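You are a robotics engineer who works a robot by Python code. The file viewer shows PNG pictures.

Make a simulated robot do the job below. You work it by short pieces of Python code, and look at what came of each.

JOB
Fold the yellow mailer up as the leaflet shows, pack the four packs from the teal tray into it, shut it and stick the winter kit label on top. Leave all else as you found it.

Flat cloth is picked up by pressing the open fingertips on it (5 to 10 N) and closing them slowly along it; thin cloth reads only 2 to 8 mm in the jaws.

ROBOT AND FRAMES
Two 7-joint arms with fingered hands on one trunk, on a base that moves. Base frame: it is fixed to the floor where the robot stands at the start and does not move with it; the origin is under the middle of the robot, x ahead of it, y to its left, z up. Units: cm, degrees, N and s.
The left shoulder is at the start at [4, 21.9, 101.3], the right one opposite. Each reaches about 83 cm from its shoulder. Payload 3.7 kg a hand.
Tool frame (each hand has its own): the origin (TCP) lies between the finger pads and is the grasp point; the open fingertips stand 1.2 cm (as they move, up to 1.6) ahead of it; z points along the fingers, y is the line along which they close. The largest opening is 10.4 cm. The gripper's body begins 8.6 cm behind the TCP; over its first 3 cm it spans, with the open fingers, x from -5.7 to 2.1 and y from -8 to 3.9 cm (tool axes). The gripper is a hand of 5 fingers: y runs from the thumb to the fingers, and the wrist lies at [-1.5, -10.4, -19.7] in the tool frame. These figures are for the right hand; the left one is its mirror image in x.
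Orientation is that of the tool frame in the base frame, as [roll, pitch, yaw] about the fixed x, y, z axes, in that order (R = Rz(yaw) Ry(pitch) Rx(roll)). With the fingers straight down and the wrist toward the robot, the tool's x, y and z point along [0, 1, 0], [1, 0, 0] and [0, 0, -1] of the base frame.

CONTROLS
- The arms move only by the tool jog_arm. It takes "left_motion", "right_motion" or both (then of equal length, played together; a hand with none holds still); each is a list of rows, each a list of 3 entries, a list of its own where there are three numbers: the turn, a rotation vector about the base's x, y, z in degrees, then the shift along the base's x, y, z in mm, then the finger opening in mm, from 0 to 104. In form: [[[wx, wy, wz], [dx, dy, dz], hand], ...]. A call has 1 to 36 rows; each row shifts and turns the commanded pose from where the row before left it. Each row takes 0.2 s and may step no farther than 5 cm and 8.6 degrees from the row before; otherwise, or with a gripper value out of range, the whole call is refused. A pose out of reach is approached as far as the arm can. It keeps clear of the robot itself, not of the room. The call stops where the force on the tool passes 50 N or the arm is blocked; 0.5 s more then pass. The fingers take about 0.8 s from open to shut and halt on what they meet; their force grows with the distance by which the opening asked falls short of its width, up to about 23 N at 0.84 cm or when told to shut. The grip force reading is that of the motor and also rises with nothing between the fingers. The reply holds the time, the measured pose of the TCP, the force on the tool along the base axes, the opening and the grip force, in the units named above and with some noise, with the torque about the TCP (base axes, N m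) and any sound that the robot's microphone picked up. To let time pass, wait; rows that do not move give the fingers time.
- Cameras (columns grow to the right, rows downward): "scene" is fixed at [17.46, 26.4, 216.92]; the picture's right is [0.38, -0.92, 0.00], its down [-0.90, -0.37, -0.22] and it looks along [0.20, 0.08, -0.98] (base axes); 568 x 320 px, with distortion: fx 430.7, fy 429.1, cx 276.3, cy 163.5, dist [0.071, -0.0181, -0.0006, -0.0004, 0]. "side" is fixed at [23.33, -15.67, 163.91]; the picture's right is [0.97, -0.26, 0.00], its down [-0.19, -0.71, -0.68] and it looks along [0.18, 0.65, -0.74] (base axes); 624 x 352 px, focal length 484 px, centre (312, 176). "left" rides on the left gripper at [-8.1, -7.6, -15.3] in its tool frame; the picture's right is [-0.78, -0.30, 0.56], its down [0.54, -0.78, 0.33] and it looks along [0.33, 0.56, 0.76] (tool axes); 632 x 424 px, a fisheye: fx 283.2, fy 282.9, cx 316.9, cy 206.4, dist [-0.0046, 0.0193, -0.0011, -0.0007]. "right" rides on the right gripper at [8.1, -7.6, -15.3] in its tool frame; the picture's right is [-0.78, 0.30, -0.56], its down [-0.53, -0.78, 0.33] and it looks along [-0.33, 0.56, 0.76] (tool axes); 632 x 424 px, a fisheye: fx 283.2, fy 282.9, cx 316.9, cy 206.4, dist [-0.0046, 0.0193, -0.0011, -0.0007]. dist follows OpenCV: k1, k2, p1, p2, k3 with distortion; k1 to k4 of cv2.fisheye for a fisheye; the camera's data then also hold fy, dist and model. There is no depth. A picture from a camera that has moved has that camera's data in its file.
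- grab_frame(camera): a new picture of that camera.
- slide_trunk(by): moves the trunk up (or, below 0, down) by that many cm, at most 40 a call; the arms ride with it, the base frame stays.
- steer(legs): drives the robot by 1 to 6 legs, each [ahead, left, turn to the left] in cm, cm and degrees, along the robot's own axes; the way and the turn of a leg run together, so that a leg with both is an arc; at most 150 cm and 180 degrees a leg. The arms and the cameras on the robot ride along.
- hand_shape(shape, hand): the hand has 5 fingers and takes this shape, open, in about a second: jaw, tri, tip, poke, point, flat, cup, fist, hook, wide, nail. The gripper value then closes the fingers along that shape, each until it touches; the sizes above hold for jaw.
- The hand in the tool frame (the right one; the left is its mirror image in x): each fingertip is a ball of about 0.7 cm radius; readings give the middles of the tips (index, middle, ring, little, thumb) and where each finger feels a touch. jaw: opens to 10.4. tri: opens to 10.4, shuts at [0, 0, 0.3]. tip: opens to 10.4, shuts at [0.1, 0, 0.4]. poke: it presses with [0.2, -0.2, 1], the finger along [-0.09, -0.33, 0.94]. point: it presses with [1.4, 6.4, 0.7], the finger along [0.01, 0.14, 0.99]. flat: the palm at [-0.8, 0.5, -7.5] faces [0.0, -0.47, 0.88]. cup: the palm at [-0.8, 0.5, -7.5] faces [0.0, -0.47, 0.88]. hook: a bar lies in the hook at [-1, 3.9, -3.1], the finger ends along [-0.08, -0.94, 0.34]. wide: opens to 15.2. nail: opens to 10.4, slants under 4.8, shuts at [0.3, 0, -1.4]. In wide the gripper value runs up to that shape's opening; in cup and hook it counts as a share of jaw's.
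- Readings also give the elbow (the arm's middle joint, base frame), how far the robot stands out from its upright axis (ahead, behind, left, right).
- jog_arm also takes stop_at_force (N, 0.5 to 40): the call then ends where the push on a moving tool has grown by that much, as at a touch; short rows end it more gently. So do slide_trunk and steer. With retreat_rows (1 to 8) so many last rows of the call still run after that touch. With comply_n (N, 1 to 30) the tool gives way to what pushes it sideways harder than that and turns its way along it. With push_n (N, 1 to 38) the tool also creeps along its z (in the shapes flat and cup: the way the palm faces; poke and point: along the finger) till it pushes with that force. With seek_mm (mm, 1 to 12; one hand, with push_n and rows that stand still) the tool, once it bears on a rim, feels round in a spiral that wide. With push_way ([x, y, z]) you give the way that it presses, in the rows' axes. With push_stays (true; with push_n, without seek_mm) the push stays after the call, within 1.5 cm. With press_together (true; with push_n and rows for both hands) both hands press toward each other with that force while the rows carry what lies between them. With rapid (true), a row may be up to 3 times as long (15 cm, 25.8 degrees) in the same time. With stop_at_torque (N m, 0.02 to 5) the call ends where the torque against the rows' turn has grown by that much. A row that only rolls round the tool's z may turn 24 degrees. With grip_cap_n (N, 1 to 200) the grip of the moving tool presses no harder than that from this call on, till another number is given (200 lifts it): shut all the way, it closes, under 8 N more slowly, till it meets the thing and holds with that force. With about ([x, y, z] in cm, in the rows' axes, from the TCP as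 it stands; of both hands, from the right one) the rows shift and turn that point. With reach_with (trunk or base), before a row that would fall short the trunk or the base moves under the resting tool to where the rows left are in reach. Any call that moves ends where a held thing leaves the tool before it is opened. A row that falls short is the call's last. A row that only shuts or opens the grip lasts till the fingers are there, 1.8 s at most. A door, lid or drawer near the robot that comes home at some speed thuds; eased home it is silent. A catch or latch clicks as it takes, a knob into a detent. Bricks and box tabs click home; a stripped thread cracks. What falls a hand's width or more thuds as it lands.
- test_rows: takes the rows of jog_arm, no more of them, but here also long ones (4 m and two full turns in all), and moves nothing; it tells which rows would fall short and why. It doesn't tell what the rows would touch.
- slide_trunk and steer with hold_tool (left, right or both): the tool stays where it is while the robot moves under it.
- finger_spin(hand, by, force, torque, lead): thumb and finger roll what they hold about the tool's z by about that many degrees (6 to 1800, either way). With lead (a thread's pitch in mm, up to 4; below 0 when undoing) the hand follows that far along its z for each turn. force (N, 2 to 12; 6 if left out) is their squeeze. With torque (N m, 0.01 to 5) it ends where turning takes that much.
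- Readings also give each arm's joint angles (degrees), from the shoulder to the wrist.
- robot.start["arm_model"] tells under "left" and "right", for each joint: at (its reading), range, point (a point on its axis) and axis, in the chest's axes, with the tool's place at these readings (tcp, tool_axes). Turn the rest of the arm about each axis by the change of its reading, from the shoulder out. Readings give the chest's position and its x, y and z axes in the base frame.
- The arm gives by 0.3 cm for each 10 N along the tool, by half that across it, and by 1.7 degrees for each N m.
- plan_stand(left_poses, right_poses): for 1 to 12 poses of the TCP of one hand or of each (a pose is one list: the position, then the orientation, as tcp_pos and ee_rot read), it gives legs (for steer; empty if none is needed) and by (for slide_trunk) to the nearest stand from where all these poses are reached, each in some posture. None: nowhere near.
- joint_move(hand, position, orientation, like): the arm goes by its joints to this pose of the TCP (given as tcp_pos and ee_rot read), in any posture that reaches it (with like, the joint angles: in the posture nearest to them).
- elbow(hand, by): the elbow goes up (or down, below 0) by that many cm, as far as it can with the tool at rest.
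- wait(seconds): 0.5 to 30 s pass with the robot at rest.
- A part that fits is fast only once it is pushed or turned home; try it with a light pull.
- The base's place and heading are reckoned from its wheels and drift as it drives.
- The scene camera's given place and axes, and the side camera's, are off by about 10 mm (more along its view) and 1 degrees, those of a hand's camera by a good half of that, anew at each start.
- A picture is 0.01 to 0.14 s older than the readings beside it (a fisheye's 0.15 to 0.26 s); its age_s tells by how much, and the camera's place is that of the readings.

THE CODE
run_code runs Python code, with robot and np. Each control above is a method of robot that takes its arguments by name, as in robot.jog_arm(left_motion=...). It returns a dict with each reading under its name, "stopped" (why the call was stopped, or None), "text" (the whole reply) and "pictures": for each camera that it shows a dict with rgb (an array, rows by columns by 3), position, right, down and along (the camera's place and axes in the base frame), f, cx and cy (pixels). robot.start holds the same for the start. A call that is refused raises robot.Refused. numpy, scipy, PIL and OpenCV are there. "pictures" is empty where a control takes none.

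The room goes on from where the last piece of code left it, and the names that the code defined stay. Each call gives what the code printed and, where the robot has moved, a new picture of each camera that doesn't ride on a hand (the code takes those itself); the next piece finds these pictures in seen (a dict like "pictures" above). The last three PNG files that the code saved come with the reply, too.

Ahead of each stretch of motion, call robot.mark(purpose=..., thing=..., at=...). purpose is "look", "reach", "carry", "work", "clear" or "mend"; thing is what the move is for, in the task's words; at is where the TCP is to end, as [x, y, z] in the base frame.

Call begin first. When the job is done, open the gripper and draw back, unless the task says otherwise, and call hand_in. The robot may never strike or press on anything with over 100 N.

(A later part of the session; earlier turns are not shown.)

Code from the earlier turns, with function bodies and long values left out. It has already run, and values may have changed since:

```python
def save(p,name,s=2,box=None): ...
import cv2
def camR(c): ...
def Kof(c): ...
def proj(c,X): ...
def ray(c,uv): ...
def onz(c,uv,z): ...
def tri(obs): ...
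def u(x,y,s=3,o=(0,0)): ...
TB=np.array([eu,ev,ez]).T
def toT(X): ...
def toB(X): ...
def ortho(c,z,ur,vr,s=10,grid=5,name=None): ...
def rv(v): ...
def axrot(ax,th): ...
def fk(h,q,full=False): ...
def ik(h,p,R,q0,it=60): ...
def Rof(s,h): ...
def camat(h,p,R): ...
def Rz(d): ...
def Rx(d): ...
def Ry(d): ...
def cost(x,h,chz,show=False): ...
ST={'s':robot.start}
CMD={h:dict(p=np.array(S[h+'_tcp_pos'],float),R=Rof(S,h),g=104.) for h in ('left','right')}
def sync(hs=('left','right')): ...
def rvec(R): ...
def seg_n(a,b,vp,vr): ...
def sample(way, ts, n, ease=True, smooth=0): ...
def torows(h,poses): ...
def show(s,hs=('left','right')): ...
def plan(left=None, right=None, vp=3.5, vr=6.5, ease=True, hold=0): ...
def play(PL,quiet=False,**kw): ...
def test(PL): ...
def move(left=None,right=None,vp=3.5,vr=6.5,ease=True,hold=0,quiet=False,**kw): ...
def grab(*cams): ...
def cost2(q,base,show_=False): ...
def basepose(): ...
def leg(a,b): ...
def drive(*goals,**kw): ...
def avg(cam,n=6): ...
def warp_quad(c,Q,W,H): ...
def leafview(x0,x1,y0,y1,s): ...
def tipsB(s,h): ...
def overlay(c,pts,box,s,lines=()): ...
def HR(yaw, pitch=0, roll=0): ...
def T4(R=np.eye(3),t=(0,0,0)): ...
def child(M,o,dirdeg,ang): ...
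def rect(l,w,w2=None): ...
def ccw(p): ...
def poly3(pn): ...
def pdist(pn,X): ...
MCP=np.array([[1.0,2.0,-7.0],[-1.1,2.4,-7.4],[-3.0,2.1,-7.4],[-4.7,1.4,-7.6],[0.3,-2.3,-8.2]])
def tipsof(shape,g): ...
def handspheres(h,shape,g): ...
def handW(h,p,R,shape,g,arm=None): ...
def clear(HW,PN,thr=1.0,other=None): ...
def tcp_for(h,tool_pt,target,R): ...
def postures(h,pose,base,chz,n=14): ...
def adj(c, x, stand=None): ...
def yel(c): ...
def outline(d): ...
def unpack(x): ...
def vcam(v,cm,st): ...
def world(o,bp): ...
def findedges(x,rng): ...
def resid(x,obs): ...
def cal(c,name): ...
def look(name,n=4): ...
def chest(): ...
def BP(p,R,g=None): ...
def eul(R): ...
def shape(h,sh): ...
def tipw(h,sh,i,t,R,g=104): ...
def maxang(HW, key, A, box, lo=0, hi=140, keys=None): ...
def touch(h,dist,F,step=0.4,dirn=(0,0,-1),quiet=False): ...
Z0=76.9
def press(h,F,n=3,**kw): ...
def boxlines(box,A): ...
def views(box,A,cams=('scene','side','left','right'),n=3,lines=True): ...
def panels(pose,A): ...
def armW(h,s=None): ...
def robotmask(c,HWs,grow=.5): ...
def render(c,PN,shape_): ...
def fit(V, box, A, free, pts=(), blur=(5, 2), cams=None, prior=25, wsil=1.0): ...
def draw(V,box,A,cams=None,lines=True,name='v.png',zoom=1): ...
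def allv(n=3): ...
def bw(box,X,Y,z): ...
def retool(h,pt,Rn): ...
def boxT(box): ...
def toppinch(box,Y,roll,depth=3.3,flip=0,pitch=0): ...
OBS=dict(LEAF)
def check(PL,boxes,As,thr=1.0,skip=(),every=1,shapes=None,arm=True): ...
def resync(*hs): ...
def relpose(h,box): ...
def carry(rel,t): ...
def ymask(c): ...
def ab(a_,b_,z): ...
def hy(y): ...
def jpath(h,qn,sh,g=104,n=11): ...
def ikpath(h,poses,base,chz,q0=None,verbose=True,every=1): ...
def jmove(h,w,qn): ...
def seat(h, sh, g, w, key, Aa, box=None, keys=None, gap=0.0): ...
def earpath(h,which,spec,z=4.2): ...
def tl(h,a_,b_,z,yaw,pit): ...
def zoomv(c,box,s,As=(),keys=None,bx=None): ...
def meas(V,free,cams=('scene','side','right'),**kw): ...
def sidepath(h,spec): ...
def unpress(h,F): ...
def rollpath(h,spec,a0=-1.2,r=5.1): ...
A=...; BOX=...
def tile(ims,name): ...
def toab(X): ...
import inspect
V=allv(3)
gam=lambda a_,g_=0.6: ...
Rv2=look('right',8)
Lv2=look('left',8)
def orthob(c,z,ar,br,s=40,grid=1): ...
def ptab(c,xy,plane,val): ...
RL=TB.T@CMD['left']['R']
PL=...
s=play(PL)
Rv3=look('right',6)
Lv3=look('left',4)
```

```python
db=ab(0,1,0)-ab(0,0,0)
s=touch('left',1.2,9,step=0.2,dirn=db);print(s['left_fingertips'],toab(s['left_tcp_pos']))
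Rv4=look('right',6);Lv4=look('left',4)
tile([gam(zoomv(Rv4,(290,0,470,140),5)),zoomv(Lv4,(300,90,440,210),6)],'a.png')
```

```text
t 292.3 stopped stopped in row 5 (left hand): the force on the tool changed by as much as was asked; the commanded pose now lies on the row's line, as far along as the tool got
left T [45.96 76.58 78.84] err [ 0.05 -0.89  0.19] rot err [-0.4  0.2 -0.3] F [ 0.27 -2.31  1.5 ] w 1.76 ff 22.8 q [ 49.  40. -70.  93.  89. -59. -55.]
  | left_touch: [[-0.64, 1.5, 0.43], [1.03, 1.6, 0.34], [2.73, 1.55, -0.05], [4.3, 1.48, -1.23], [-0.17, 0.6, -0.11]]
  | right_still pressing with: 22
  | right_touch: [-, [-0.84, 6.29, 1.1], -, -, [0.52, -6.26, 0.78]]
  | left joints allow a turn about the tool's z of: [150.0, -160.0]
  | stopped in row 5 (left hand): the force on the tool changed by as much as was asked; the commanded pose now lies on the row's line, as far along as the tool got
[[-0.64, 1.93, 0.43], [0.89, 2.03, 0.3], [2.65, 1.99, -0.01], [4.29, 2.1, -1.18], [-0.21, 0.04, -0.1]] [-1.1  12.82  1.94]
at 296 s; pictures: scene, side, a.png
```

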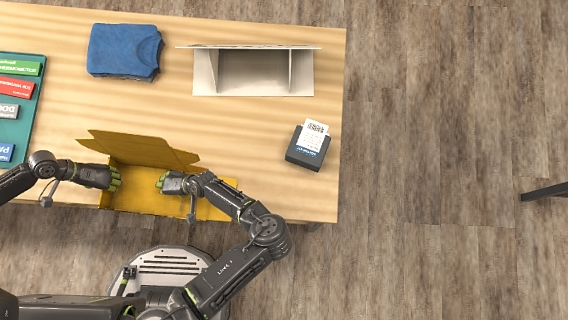

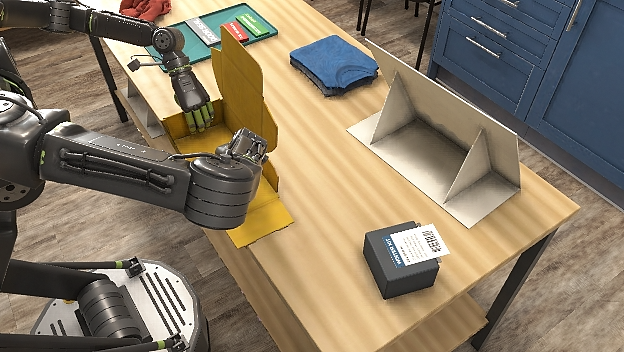

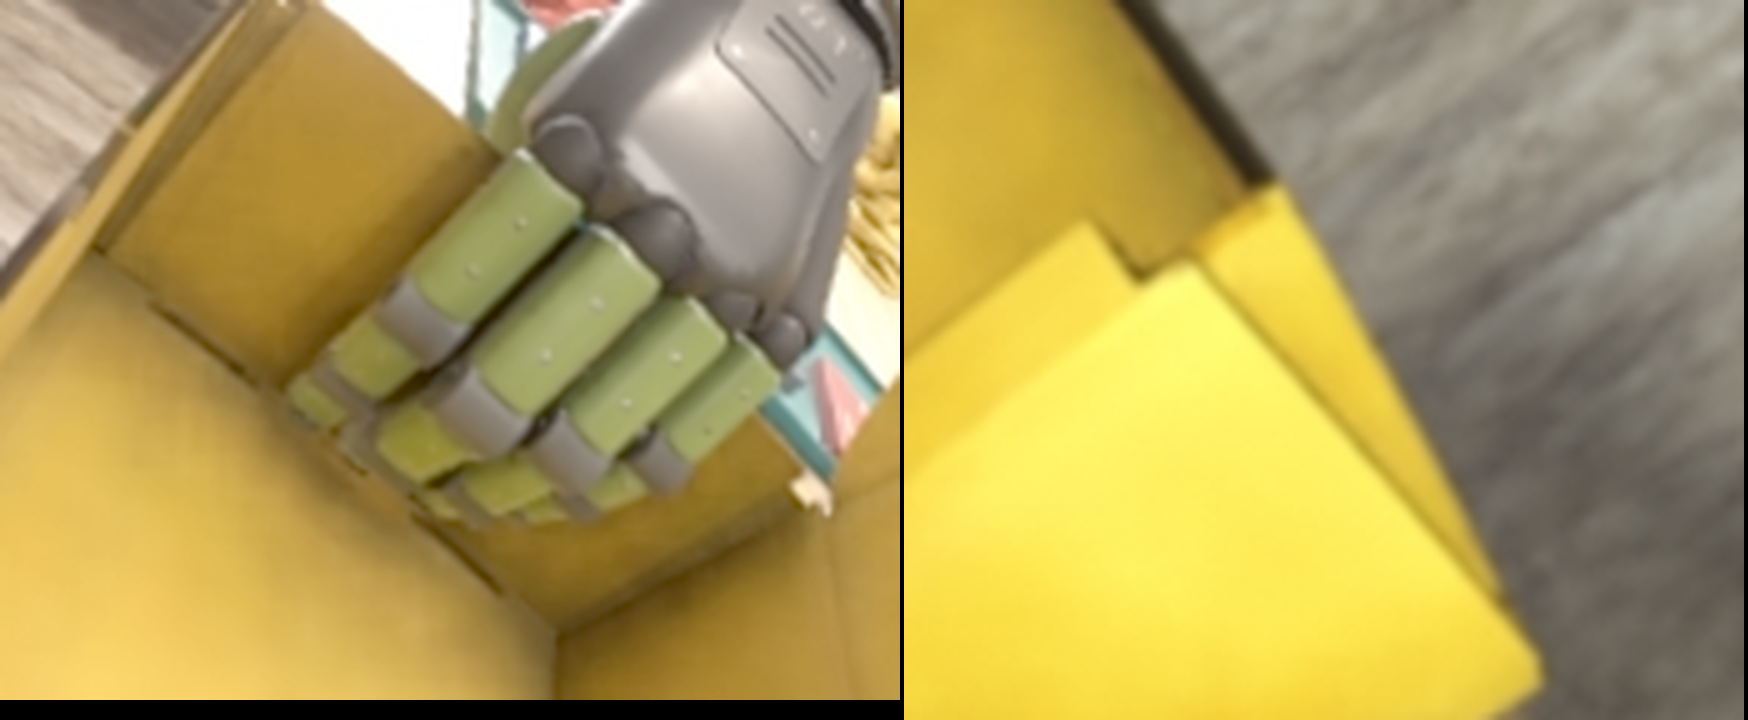

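```python
print(toab(CMD['left']['p']))
s=touch('left',0.9,14,step=0.15);print(s['left_fingertips'],toab(s['left_tcp_pos']))
Rv5=look('right',6);Lv5=look('left',4)
tile([gam(zoomv(Rv5,(290,0,470,140),5)),zoomv(Lv5,(300,90,440,210),6)],'a.png')
```

```text
[-1.1  12.82  1.94]
t 300.1 stopped stopped in row 6 (left hand): the force on the tool changed by as much as was asked; the commanded pose now lies on the row's line, as far along as the tool got
left T [45.86 76.33 78.83] err [-0.11 -0.25  0.89] rot err [-0.2 -0.1 -0.3] F [-1.5  -1.28  3.7 ] w 1.87 ff 23.1 q [ 49.  40. -70.  93.  89. -59. -55.]
  | left_touch: [[-0.53, 1.44, 0.45], [1.09, 1.48, 0.23], [2.62, 1.53, 0.08], [4.15, 1.35, -1.21], [-0.2, 0.5, -0.25]]
  | right_still pressing with: 22
  | right_touch: [-, [-0.77, 6.17, 1.2], -, -, [0.34, -6.28, 0.75]]
  | left joints allow a turn about the tool's z of: [150.0, -160.0]
  | stopped in row 6 (left hand): the force on the tool changed by as much as was asked; the commanded pose now lies on the row's line, as far along as the tool got
[[-0.51, 1.93, 0.37], [1.2, 1.95, 0.23], [2.73, 1.98, 0.11], [4.2, 2.0, -1.19], [-0.31, 0.05, -0.22]] [-1.19 12.56  1.93]
at 304 s; pictures: scene, side, a.png
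```

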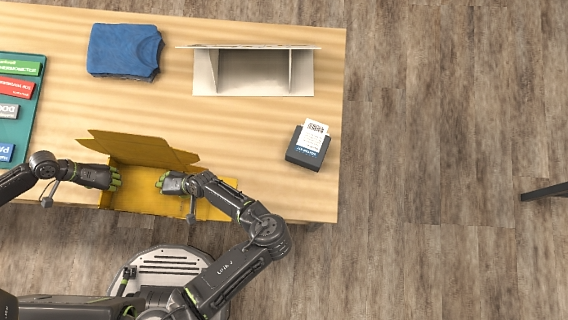

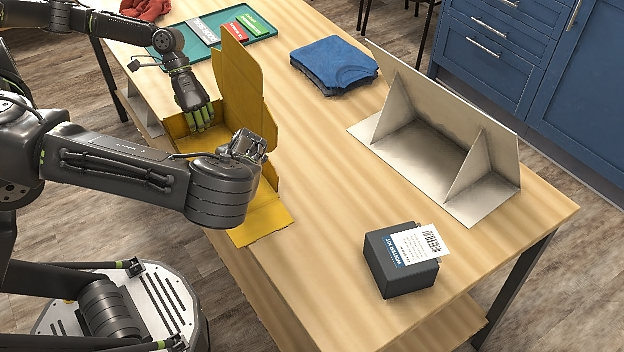

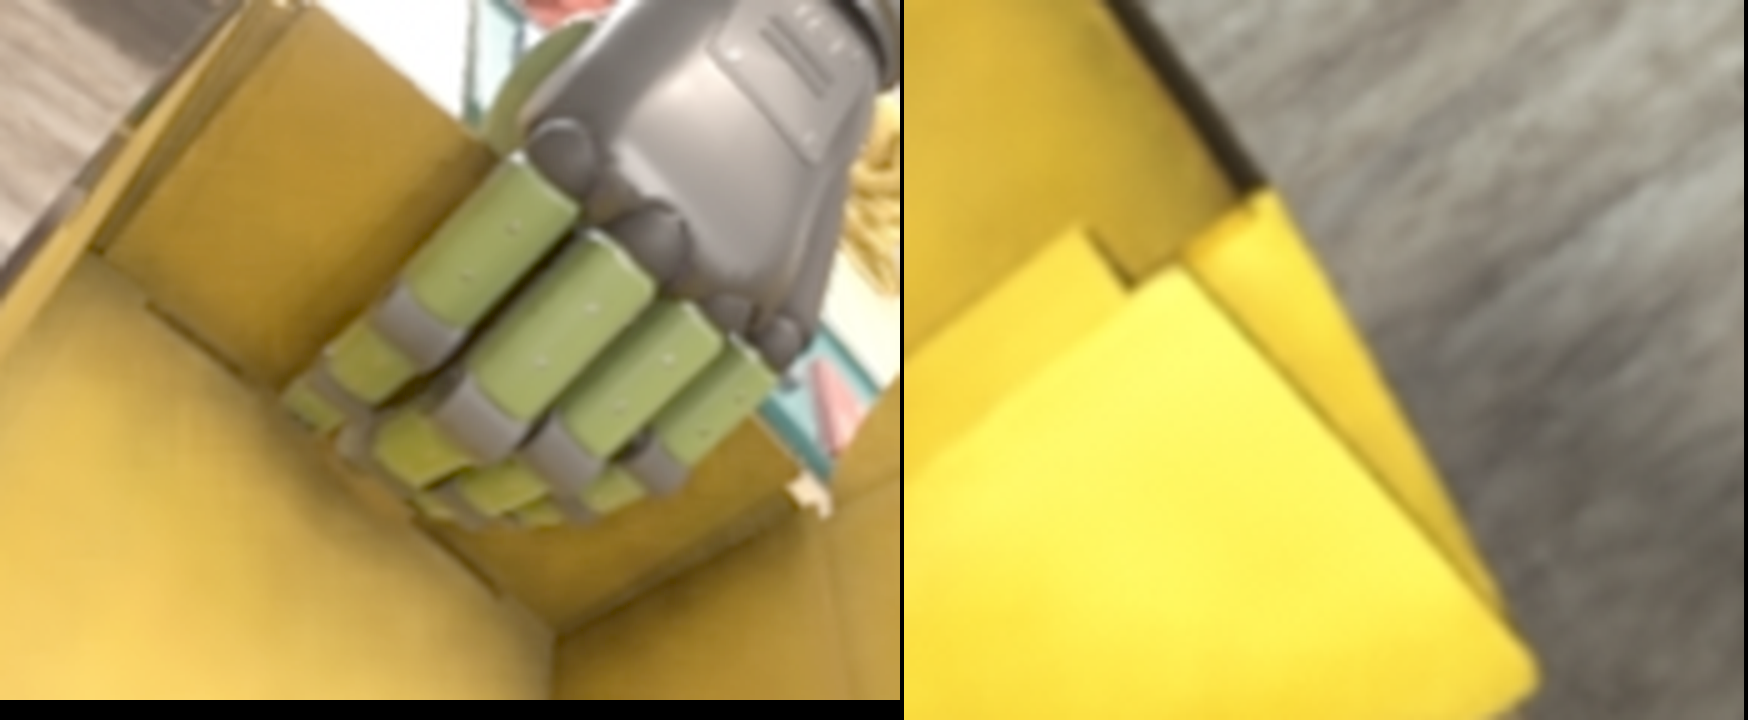

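```python
s=press('left',30,n=5);print(s['left_fingertips'],toab(s['left_tcp_pos']))
Rv6=look('right',6);Lv6=look('left',4)
tile([gam(zoomv(Rv5,(290,0,370,80),10)),gam(zoomv(Rv6,(290,0,370,80),10))],'a.png')
tile([zoomv(Lv5,(300,90,440,210),6),zoomv(Lv6,(300,90,440,210),6)],'b.png')
```

```text
t 307.6 stopped None
left T [45.87 76.3  78.44] err [ 0.01 -0.03 -0.39] rot err [-0.8 -0.6 -0.1] F [-4.02 -0.63 28.2 ] w 1.75 ff 22.4 q [ 48.  39. -70.  92.  89. -58. -56.]
  | left_mean force: [-2.91, -0.9, 21.98]
  | left_still pressing with: 30
  | left_touch: [[-0.69, 1.49, 0.71], [1.09, 1.33, 0.22], [2.7, 1.23, 0.01], [4.27, 1.24, -1.27], [-0.23, 0.33, 0.0]]
  | right_mean force: [1.31, 2.95, 20.92]
  | right_still pressing with: 22
  | right_touch: [-, [-0.8, 6.16, 1.13], -, -, [0.3, -6.18, 0.78]]
  | left joints allow a turn about the tool's z of: [140.0, -160.0]
[[-0.49, 1.61, 0.31], [1.01, 1.85, 0.23], [2.77, 1.79, -0.05], [4.21, 1.83, -1.31], [-0.14, -0.1, -0.06]] [-1.18 12.53  1.54]
at 312 s; pictures: scene, side, a.png, b.png
```

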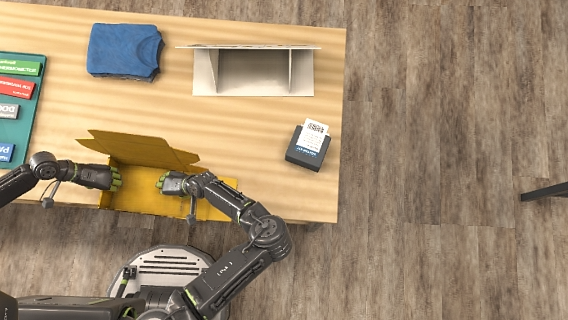

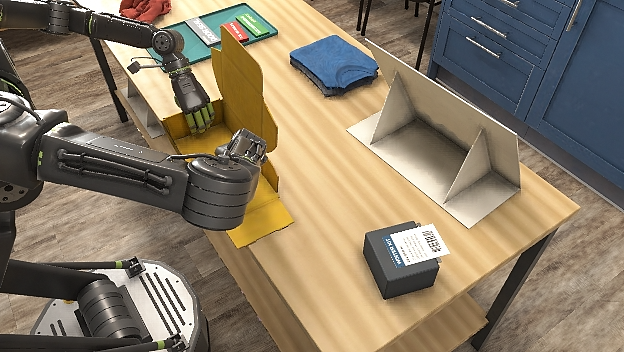

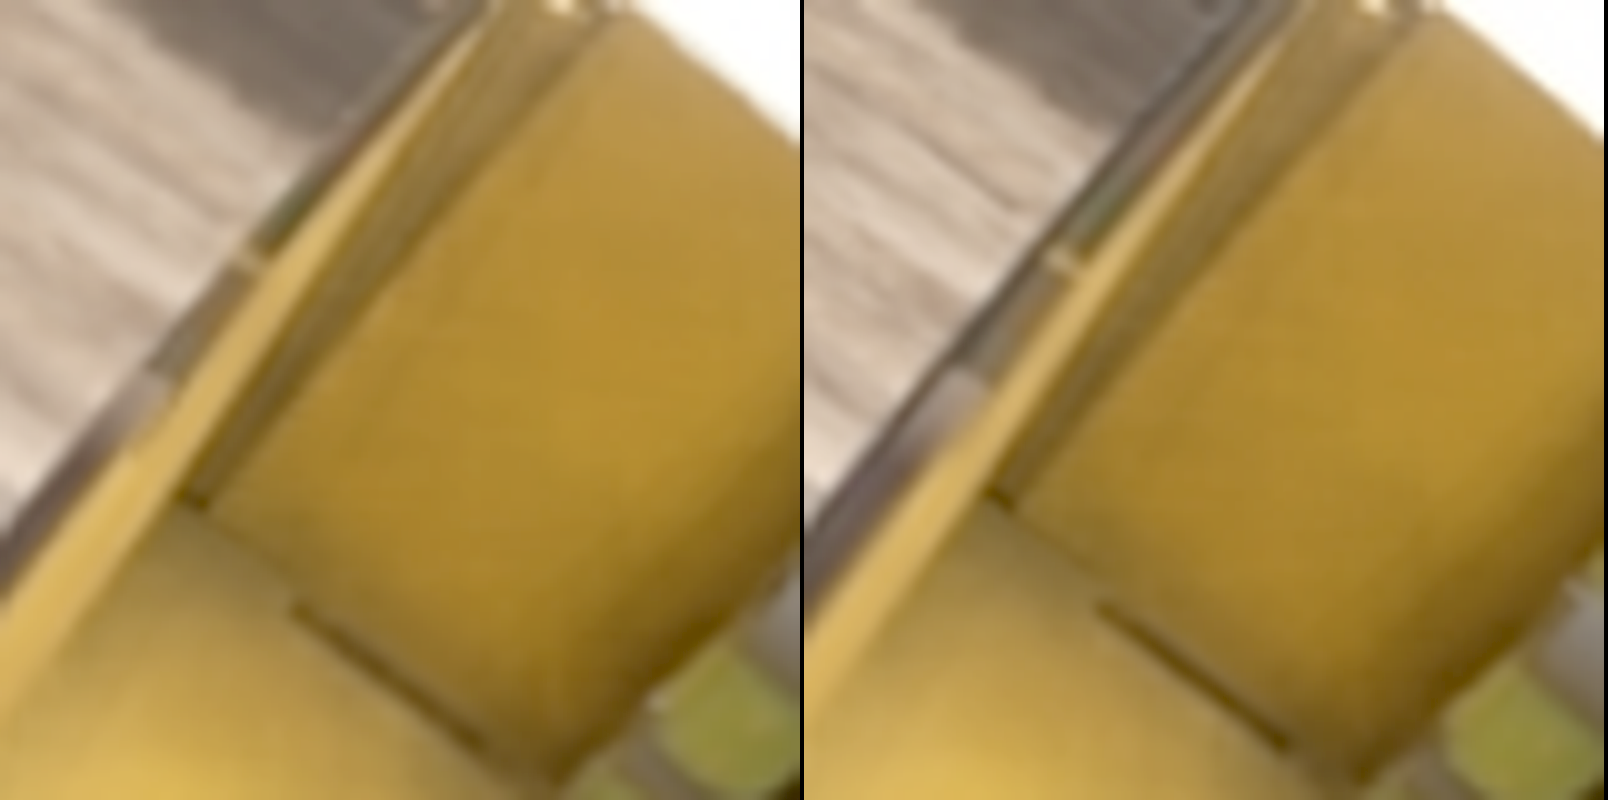

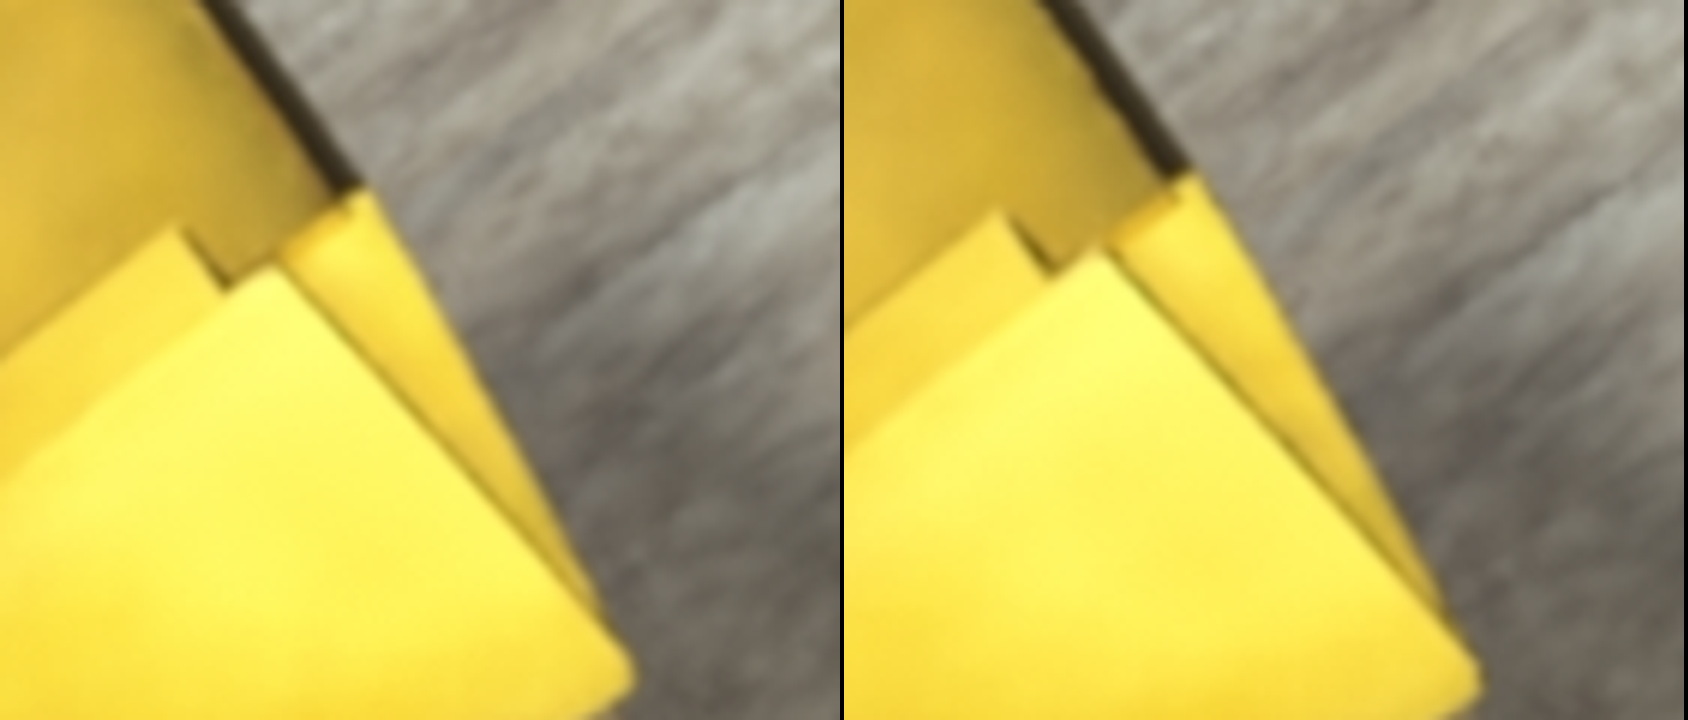

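```python
import os,glob
print([(f,os.path.getmtime(f)%100000//1) for f in sorted(glob.glob('*.png'),key=os.path.getmtime)])
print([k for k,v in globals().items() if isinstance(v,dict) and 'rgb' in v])
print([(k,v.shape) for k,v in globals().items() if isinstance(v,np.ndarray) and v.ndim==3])
```

```text
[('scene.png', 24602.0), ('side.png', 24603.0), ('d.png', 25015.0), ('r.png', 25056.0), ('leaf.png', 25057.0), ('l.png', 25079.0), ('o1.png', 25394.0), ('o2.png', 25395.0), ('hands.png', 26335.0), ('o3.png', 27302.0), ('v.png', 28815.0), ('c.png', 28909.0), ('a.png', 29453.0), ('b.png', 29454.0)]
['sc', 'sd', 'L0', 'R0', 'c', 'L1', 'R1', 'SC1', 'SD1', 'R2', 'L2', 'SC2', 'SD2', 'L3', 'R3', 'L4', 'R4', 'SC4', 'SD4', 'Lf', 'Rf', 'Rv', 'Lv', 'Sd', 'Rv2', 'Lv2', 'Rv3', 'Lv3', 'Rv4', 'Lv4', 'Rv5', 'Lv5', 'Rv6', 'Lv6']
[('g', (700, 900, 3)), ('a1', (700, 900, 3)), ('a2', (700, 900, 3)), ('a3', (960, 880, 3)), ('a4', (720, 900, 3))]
at 312 s; pictures: none, as the robot has not moved
```

View leaf.png

```text
The path leaf.png is not an absolute path, it should start with `/`. Maybe you meant /leaf.png?
```

```python
print(os.getcwd())
Rv7=look('right',16)
def enh(im,lo=2,hi=98):
    f=im.astype(float);y=f.mean(2);a_,b_=np.percentile(y,[lo,hi]);return np.clip((y-a_)/(b_-a_)*255,0,255).astype(np.uint8)[...,None].repeat(3,2)
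tile([enh(zoomv(Rv7,(305,40,350,85),18)),enh(zoomv(Rv7,(365,92,410,137),18))],'a.png')
tile([gam(zoomv(Rv7,(330,-10,375,35),18)),gam(zoomv(Rv7,(430,75,475,120),18))],'b.png')
```

```text
/workdir/runs/start0
at 319 s; pictures: a.png, b.png
```

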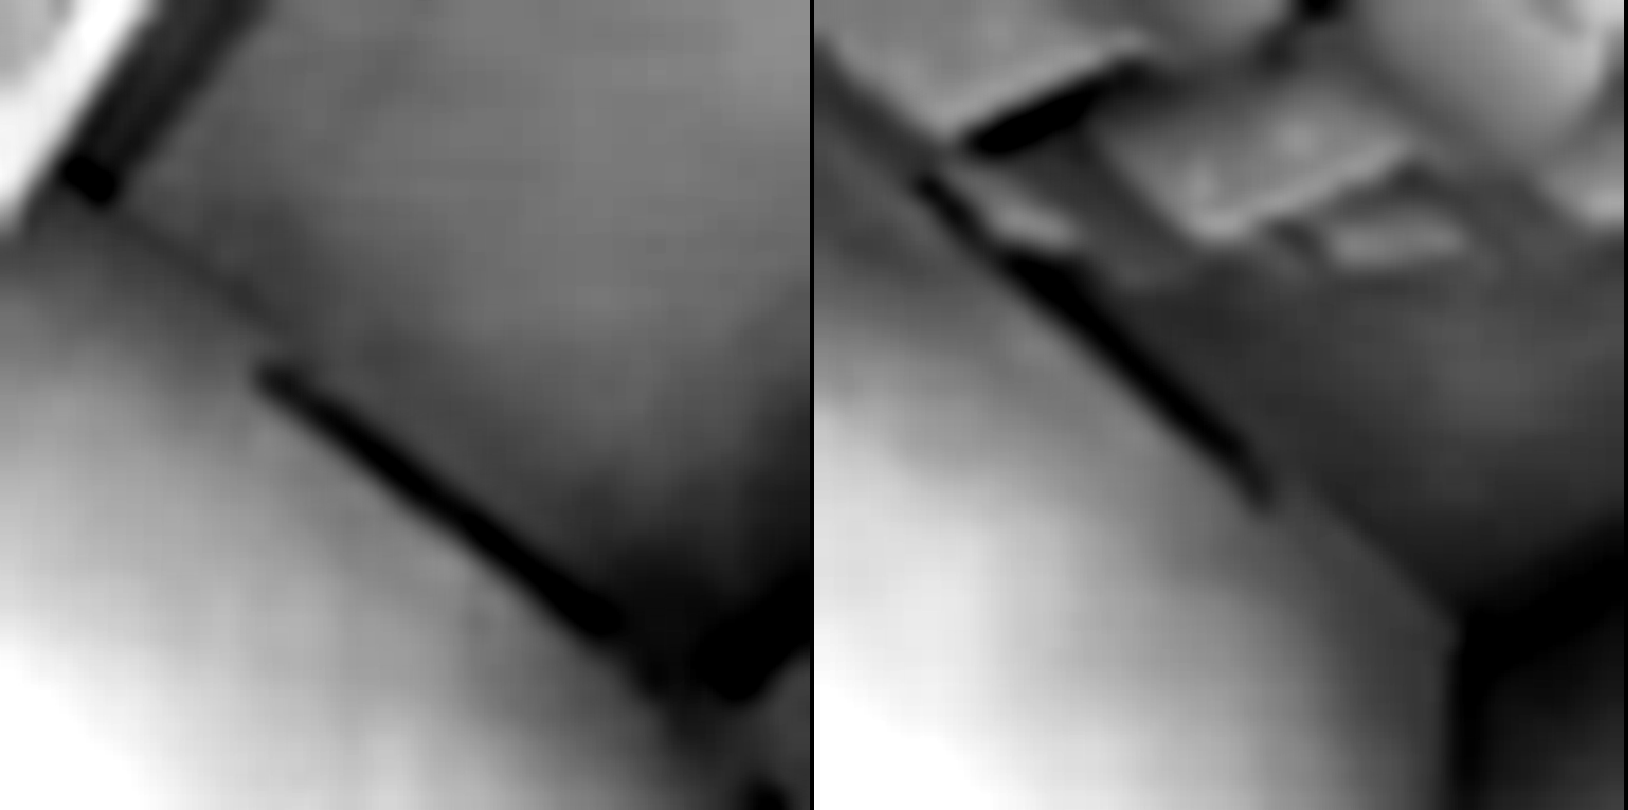

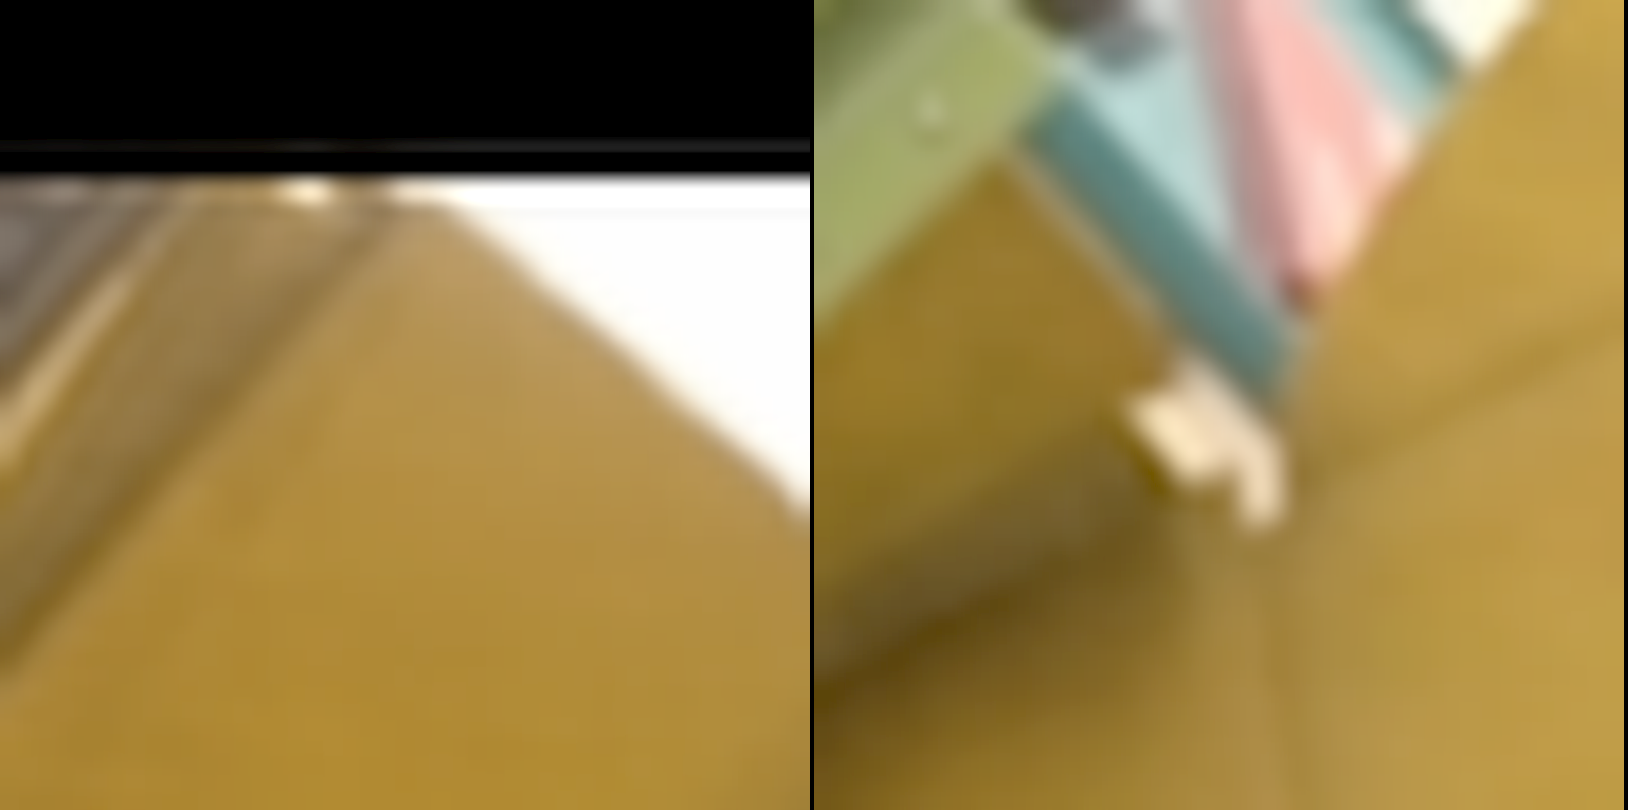

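View /workdir/runs/start0/leaf.png

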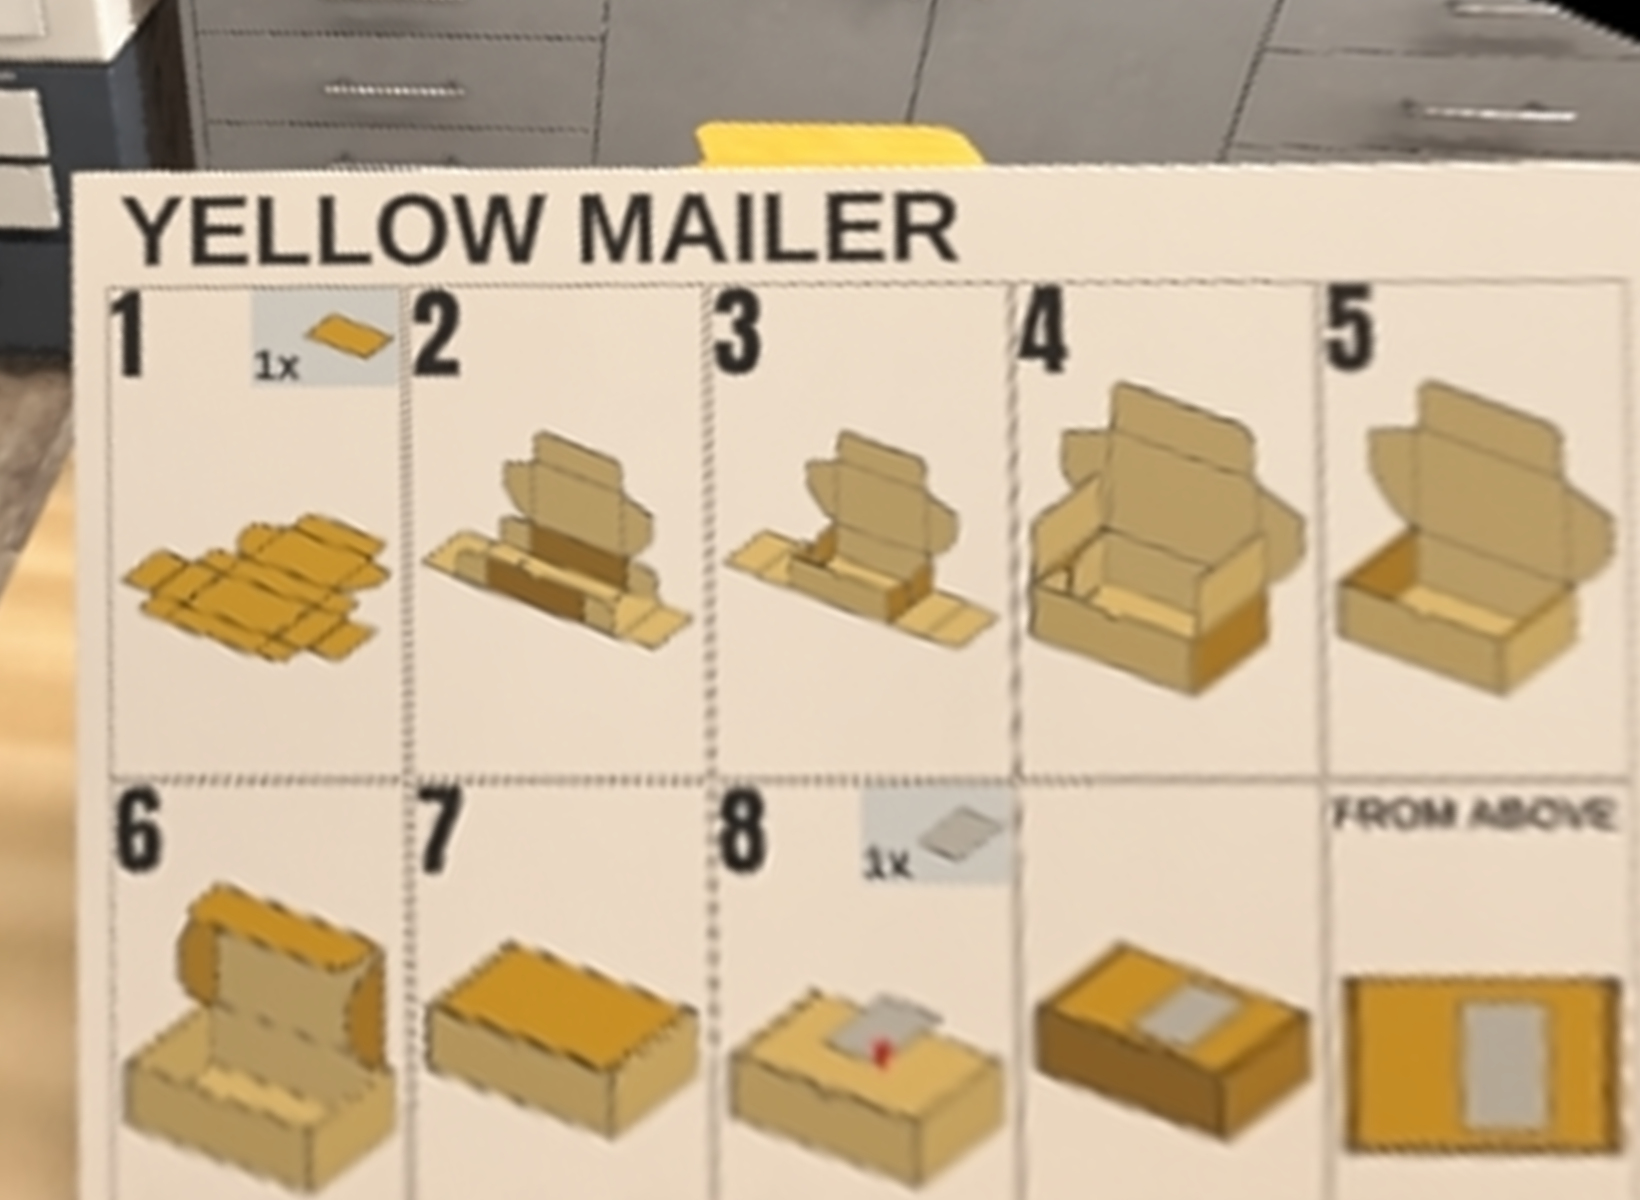

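```python
print(tipsof('flat',104));print(tipsof('jaw',104));print(MCP)
Rp=HR(hy(-90),28)
n_=np.array([0,-.47,.88]);print('below palm plane',((tipsof('flat',104)-[-.8,.5,-7.5])@n_).round(2))
def palmw(h,a_,b_,z,yaw,pit):
    sg=1 if h=='left' else -1;R=HR(hy(-sg*yaw),pit);return ab(a_,sg*b_,z)-R@np.array([.8*sg,.5,-7.5]),R
A.update(rollM=155,front=84)
for z in(12.5,8.5):
    w=palmw('left',0.3,11.6,z,90,28);print(toab(toB(w[0])))
    for sh in('jaw','flat'): print(z,sh,clear(handW('left',*w,sh,104),{**panels(BOX,A),**OBS},2.0,armW('right')))
    for f in(0,.25,.5,.75,1):
        t=(tipsof('jaw',104)[4]*(1-f)+tipsof('flat',104)[4]*f)*[-1,1,1];print('  thumb',toab(toB(w[0]+w[1]@t)).round(1))
```

```text
[[ 1.01  9.26 -2.13]
 [-1.03 10.66 -1.99]
 [-3.39  9.76 -2.38]
 [-5.42  7.27 -3.29]
 [ 3.97  5.69 -4.7 ]]
[[ 0.6   5.85  0.28]
 [-1.1   5.9   0.42]
 [-2.8   5.95  0.  ]
 [-4.3   5.7  -1.9 ]
 [ 0.   -5.9   0.2 ]]
[[ 1.   2.  -7. ]
 [-1.1  2.4 -7.4]
 [-3.   2.1 -7.4]
 [-4.7  1.4 -7.6]
 [ 0.3 -2.3 -8.2]]
below palm plane [0.61 0.07 0.15 0.52 0.02]
[-0.5   8.52  5.64]
12.5 jaw ['thumb3~feM 1.5', 'thumb3~beM 1.9', 'thumb3~sideM 0.7', 'thumb1~topM 1.2', 'thumb1~innerM 1.8', 'thumb3~TABLE 2.0']
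12.5 flat []
  thumb [-0.5 13.6  2.7]
  thumb [-1.5 11.7  5.1]
  thumb [-2.5  9.7  7.6]
  thumb [-3.5  7.7 10. ]
  thumb [-4.5  5.7 12.5]
[-0.5   8.52  1.64]
8.5 jaw ['thumb3~base 1.1', 'palm~feM 0.6', 'palm~beM -0.4', 'palm~sideM -0.6', 'palm~topM -0.6', 'palm~innerM -0.6', 'thumb3~TABLE -0.7']
8.5 flat ['thumb1~feM -0.8', 'palm~beM -0.4', 'thumb1~sideM -1.3', 'thumb1~topM -1.3', 'thumb1~innerM -1.3']
  thumb [-0.5 13.6 -1.3]
  thumb [-1.5 11.7  1.1]
  thumb [-2.5  9.7  3.6]
  thumb [-3.5  7.7  6. ]
  thumb [-4.5  5.7  8.5]
at 319 s; pictures: none, as the robot has not moved
```

```python
unpress('left',30)
wu=palmw('left',0.6,11.8,18.5,90,28);wd=palmw('left',0.6,11.5,10.6,90,28)
PL=plan(left=[BP(ab(-1.2,12.2,2.3),RL,50),BP(ab(-0.8,11.2,6),HR(hy(-90),10),95),BP(*wu,104)],vp=3.0)
check(PL,BOX,{**A,'rollM':160},0.8,arm=True);print(len(PL['left']));print(test(PL))
```

```text
0 left ['middle3~base -0.7', 'palm~feM -0.2', 'palm~beM -0.9', 'palm~sideM -0.8', 'palm~topM -1.2', 'palm~innerM -1.2', 'middle3~TABLE -0.5']
1 left ['middle3~base 0.6', 'index1~feM 0.7', 'palm~beM 0.3', 'palm~sideM 0.4', 'palm~topM 0.1', 'middle3~innerM -0.8', 'middle3~TABLE 0.8']
7
every row is in reach
left fingertips at the last pose, as now bent (base frame): [[20.5, 82.2, 89.1], [22.0, 82.6, 89.2], [23.6, 83.1, 89.4], [24.8, 84.1, 90.6], [20.3, 84.0, 88.5]]
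at 321 s; pictures: scene, side
```

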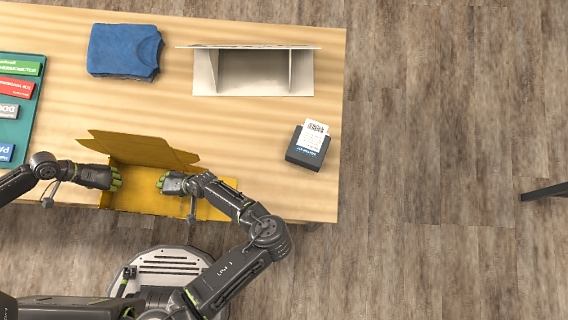

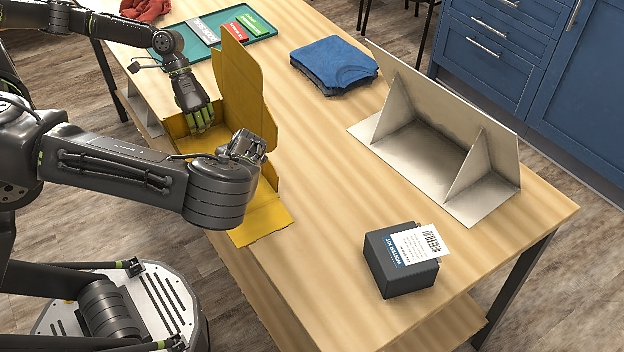

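```python
robot.mark(purpose='mend',thing='left side wall of the mailer, press its top to seat the tabs',at=toB(palmw('left',0.6,11.5,8.8,90,28)[0]).tolist())
c0=toab(CMD['left']['p']);print(c0)
PL=plan(left=[BP(ab(-1.2,12.3,2.0),RL,70),BP(ab(-0.8,11.2,6),HR(hy(-90),10),100),BP(*wu,104)],vp=3.0)
PL['left']=[BP(ab(c0[0],c0[1],c0[2]+0.4),RL,45)]+PL['left']
s=play(PL);resync('left')
Rv8=look('right',4);Lv8=look('left',4)
tile([gam(zoomv(Rv8,(290,0,490,150),4.5)),zoomv(Lv8,(230,90,450,270),4)],'a.png')
```

```text
[-1.18 12.53 -0.11]
t 325.1 stopped None
left T [46.54 72.66 88.55] err [-0.07  0.23  0.01] rot err [0.5 0.2 0.2] F [ 0.03 -0.54 -0.1 ] w 9.6 ff 0.0 q [ 42.  41. -54.  94. 114. -58. -70.]
  | right_still pressing with: 22
  | right_touch: [-, [-0.8, 6.02, 1.17], -, -, [0.49, -6.29, 0.81]]
  | left joints allow a turn about the tool's z of: [130.0, -40.0]
at 328 s; pictures: scene, side, a.png
```

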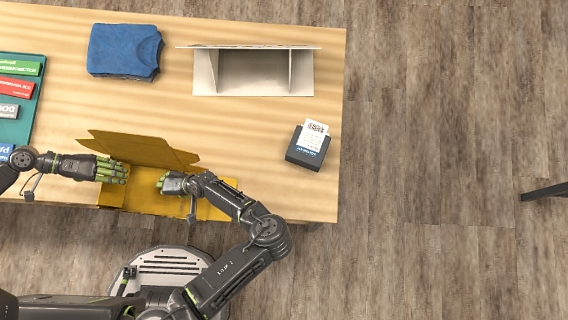

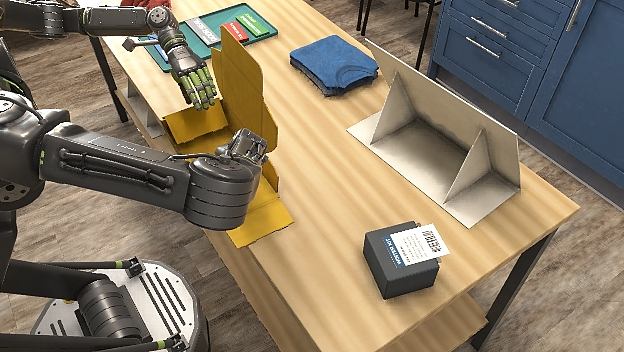

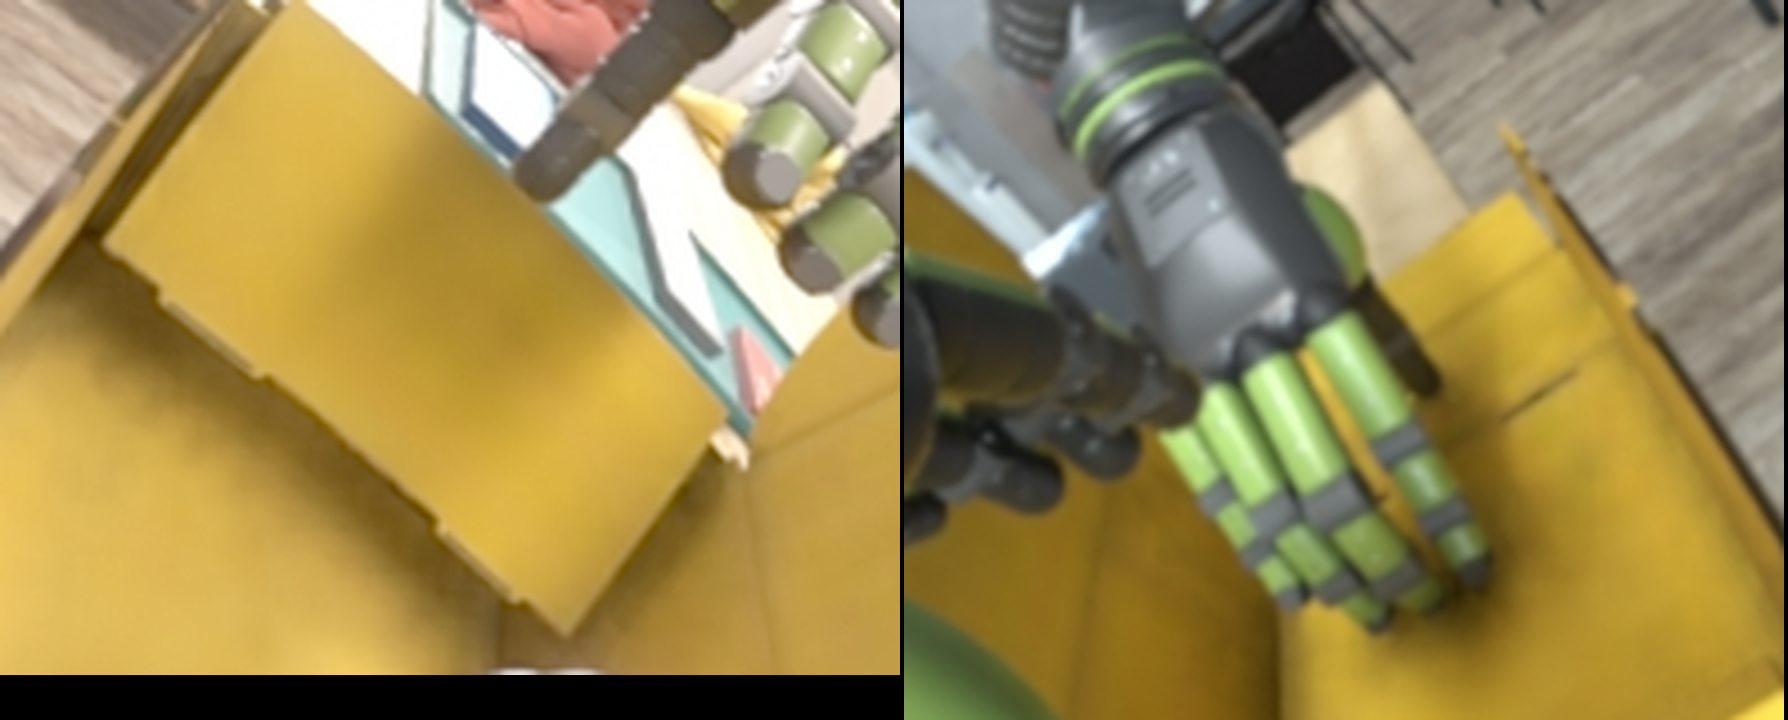

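```python
V=allv(6)
BOX2,A2=fit(V,BOX,{**A,'rollM':140},['u','v','yaw','front','back','sideM','rollM'])
tile([zoomv(V['left'],(250,180,520,424),3.4,[A2],['sideM','topM','innerM','front'],BOX2),zoomv(V['left'],(340,230,460,350),7)],'a.png')
tile([gam(zoomv(V['right'],(290,0,490,150),4.5,[A2],['sideM','topM','innerM','front','back'],BOX2)),gam(zoomv(V['right'],(310,50,360,100),14))],'b.png')
```

```text
u=46.2(0.0) v=63.7(0.0) yaw=176.5(0.1) front=82.7(0.4) back=84.2(0.2) sideM=88.6(1.2) rollM=74.7(1.7) cost 119
at 339 s; pictures: a.png, b.png
```

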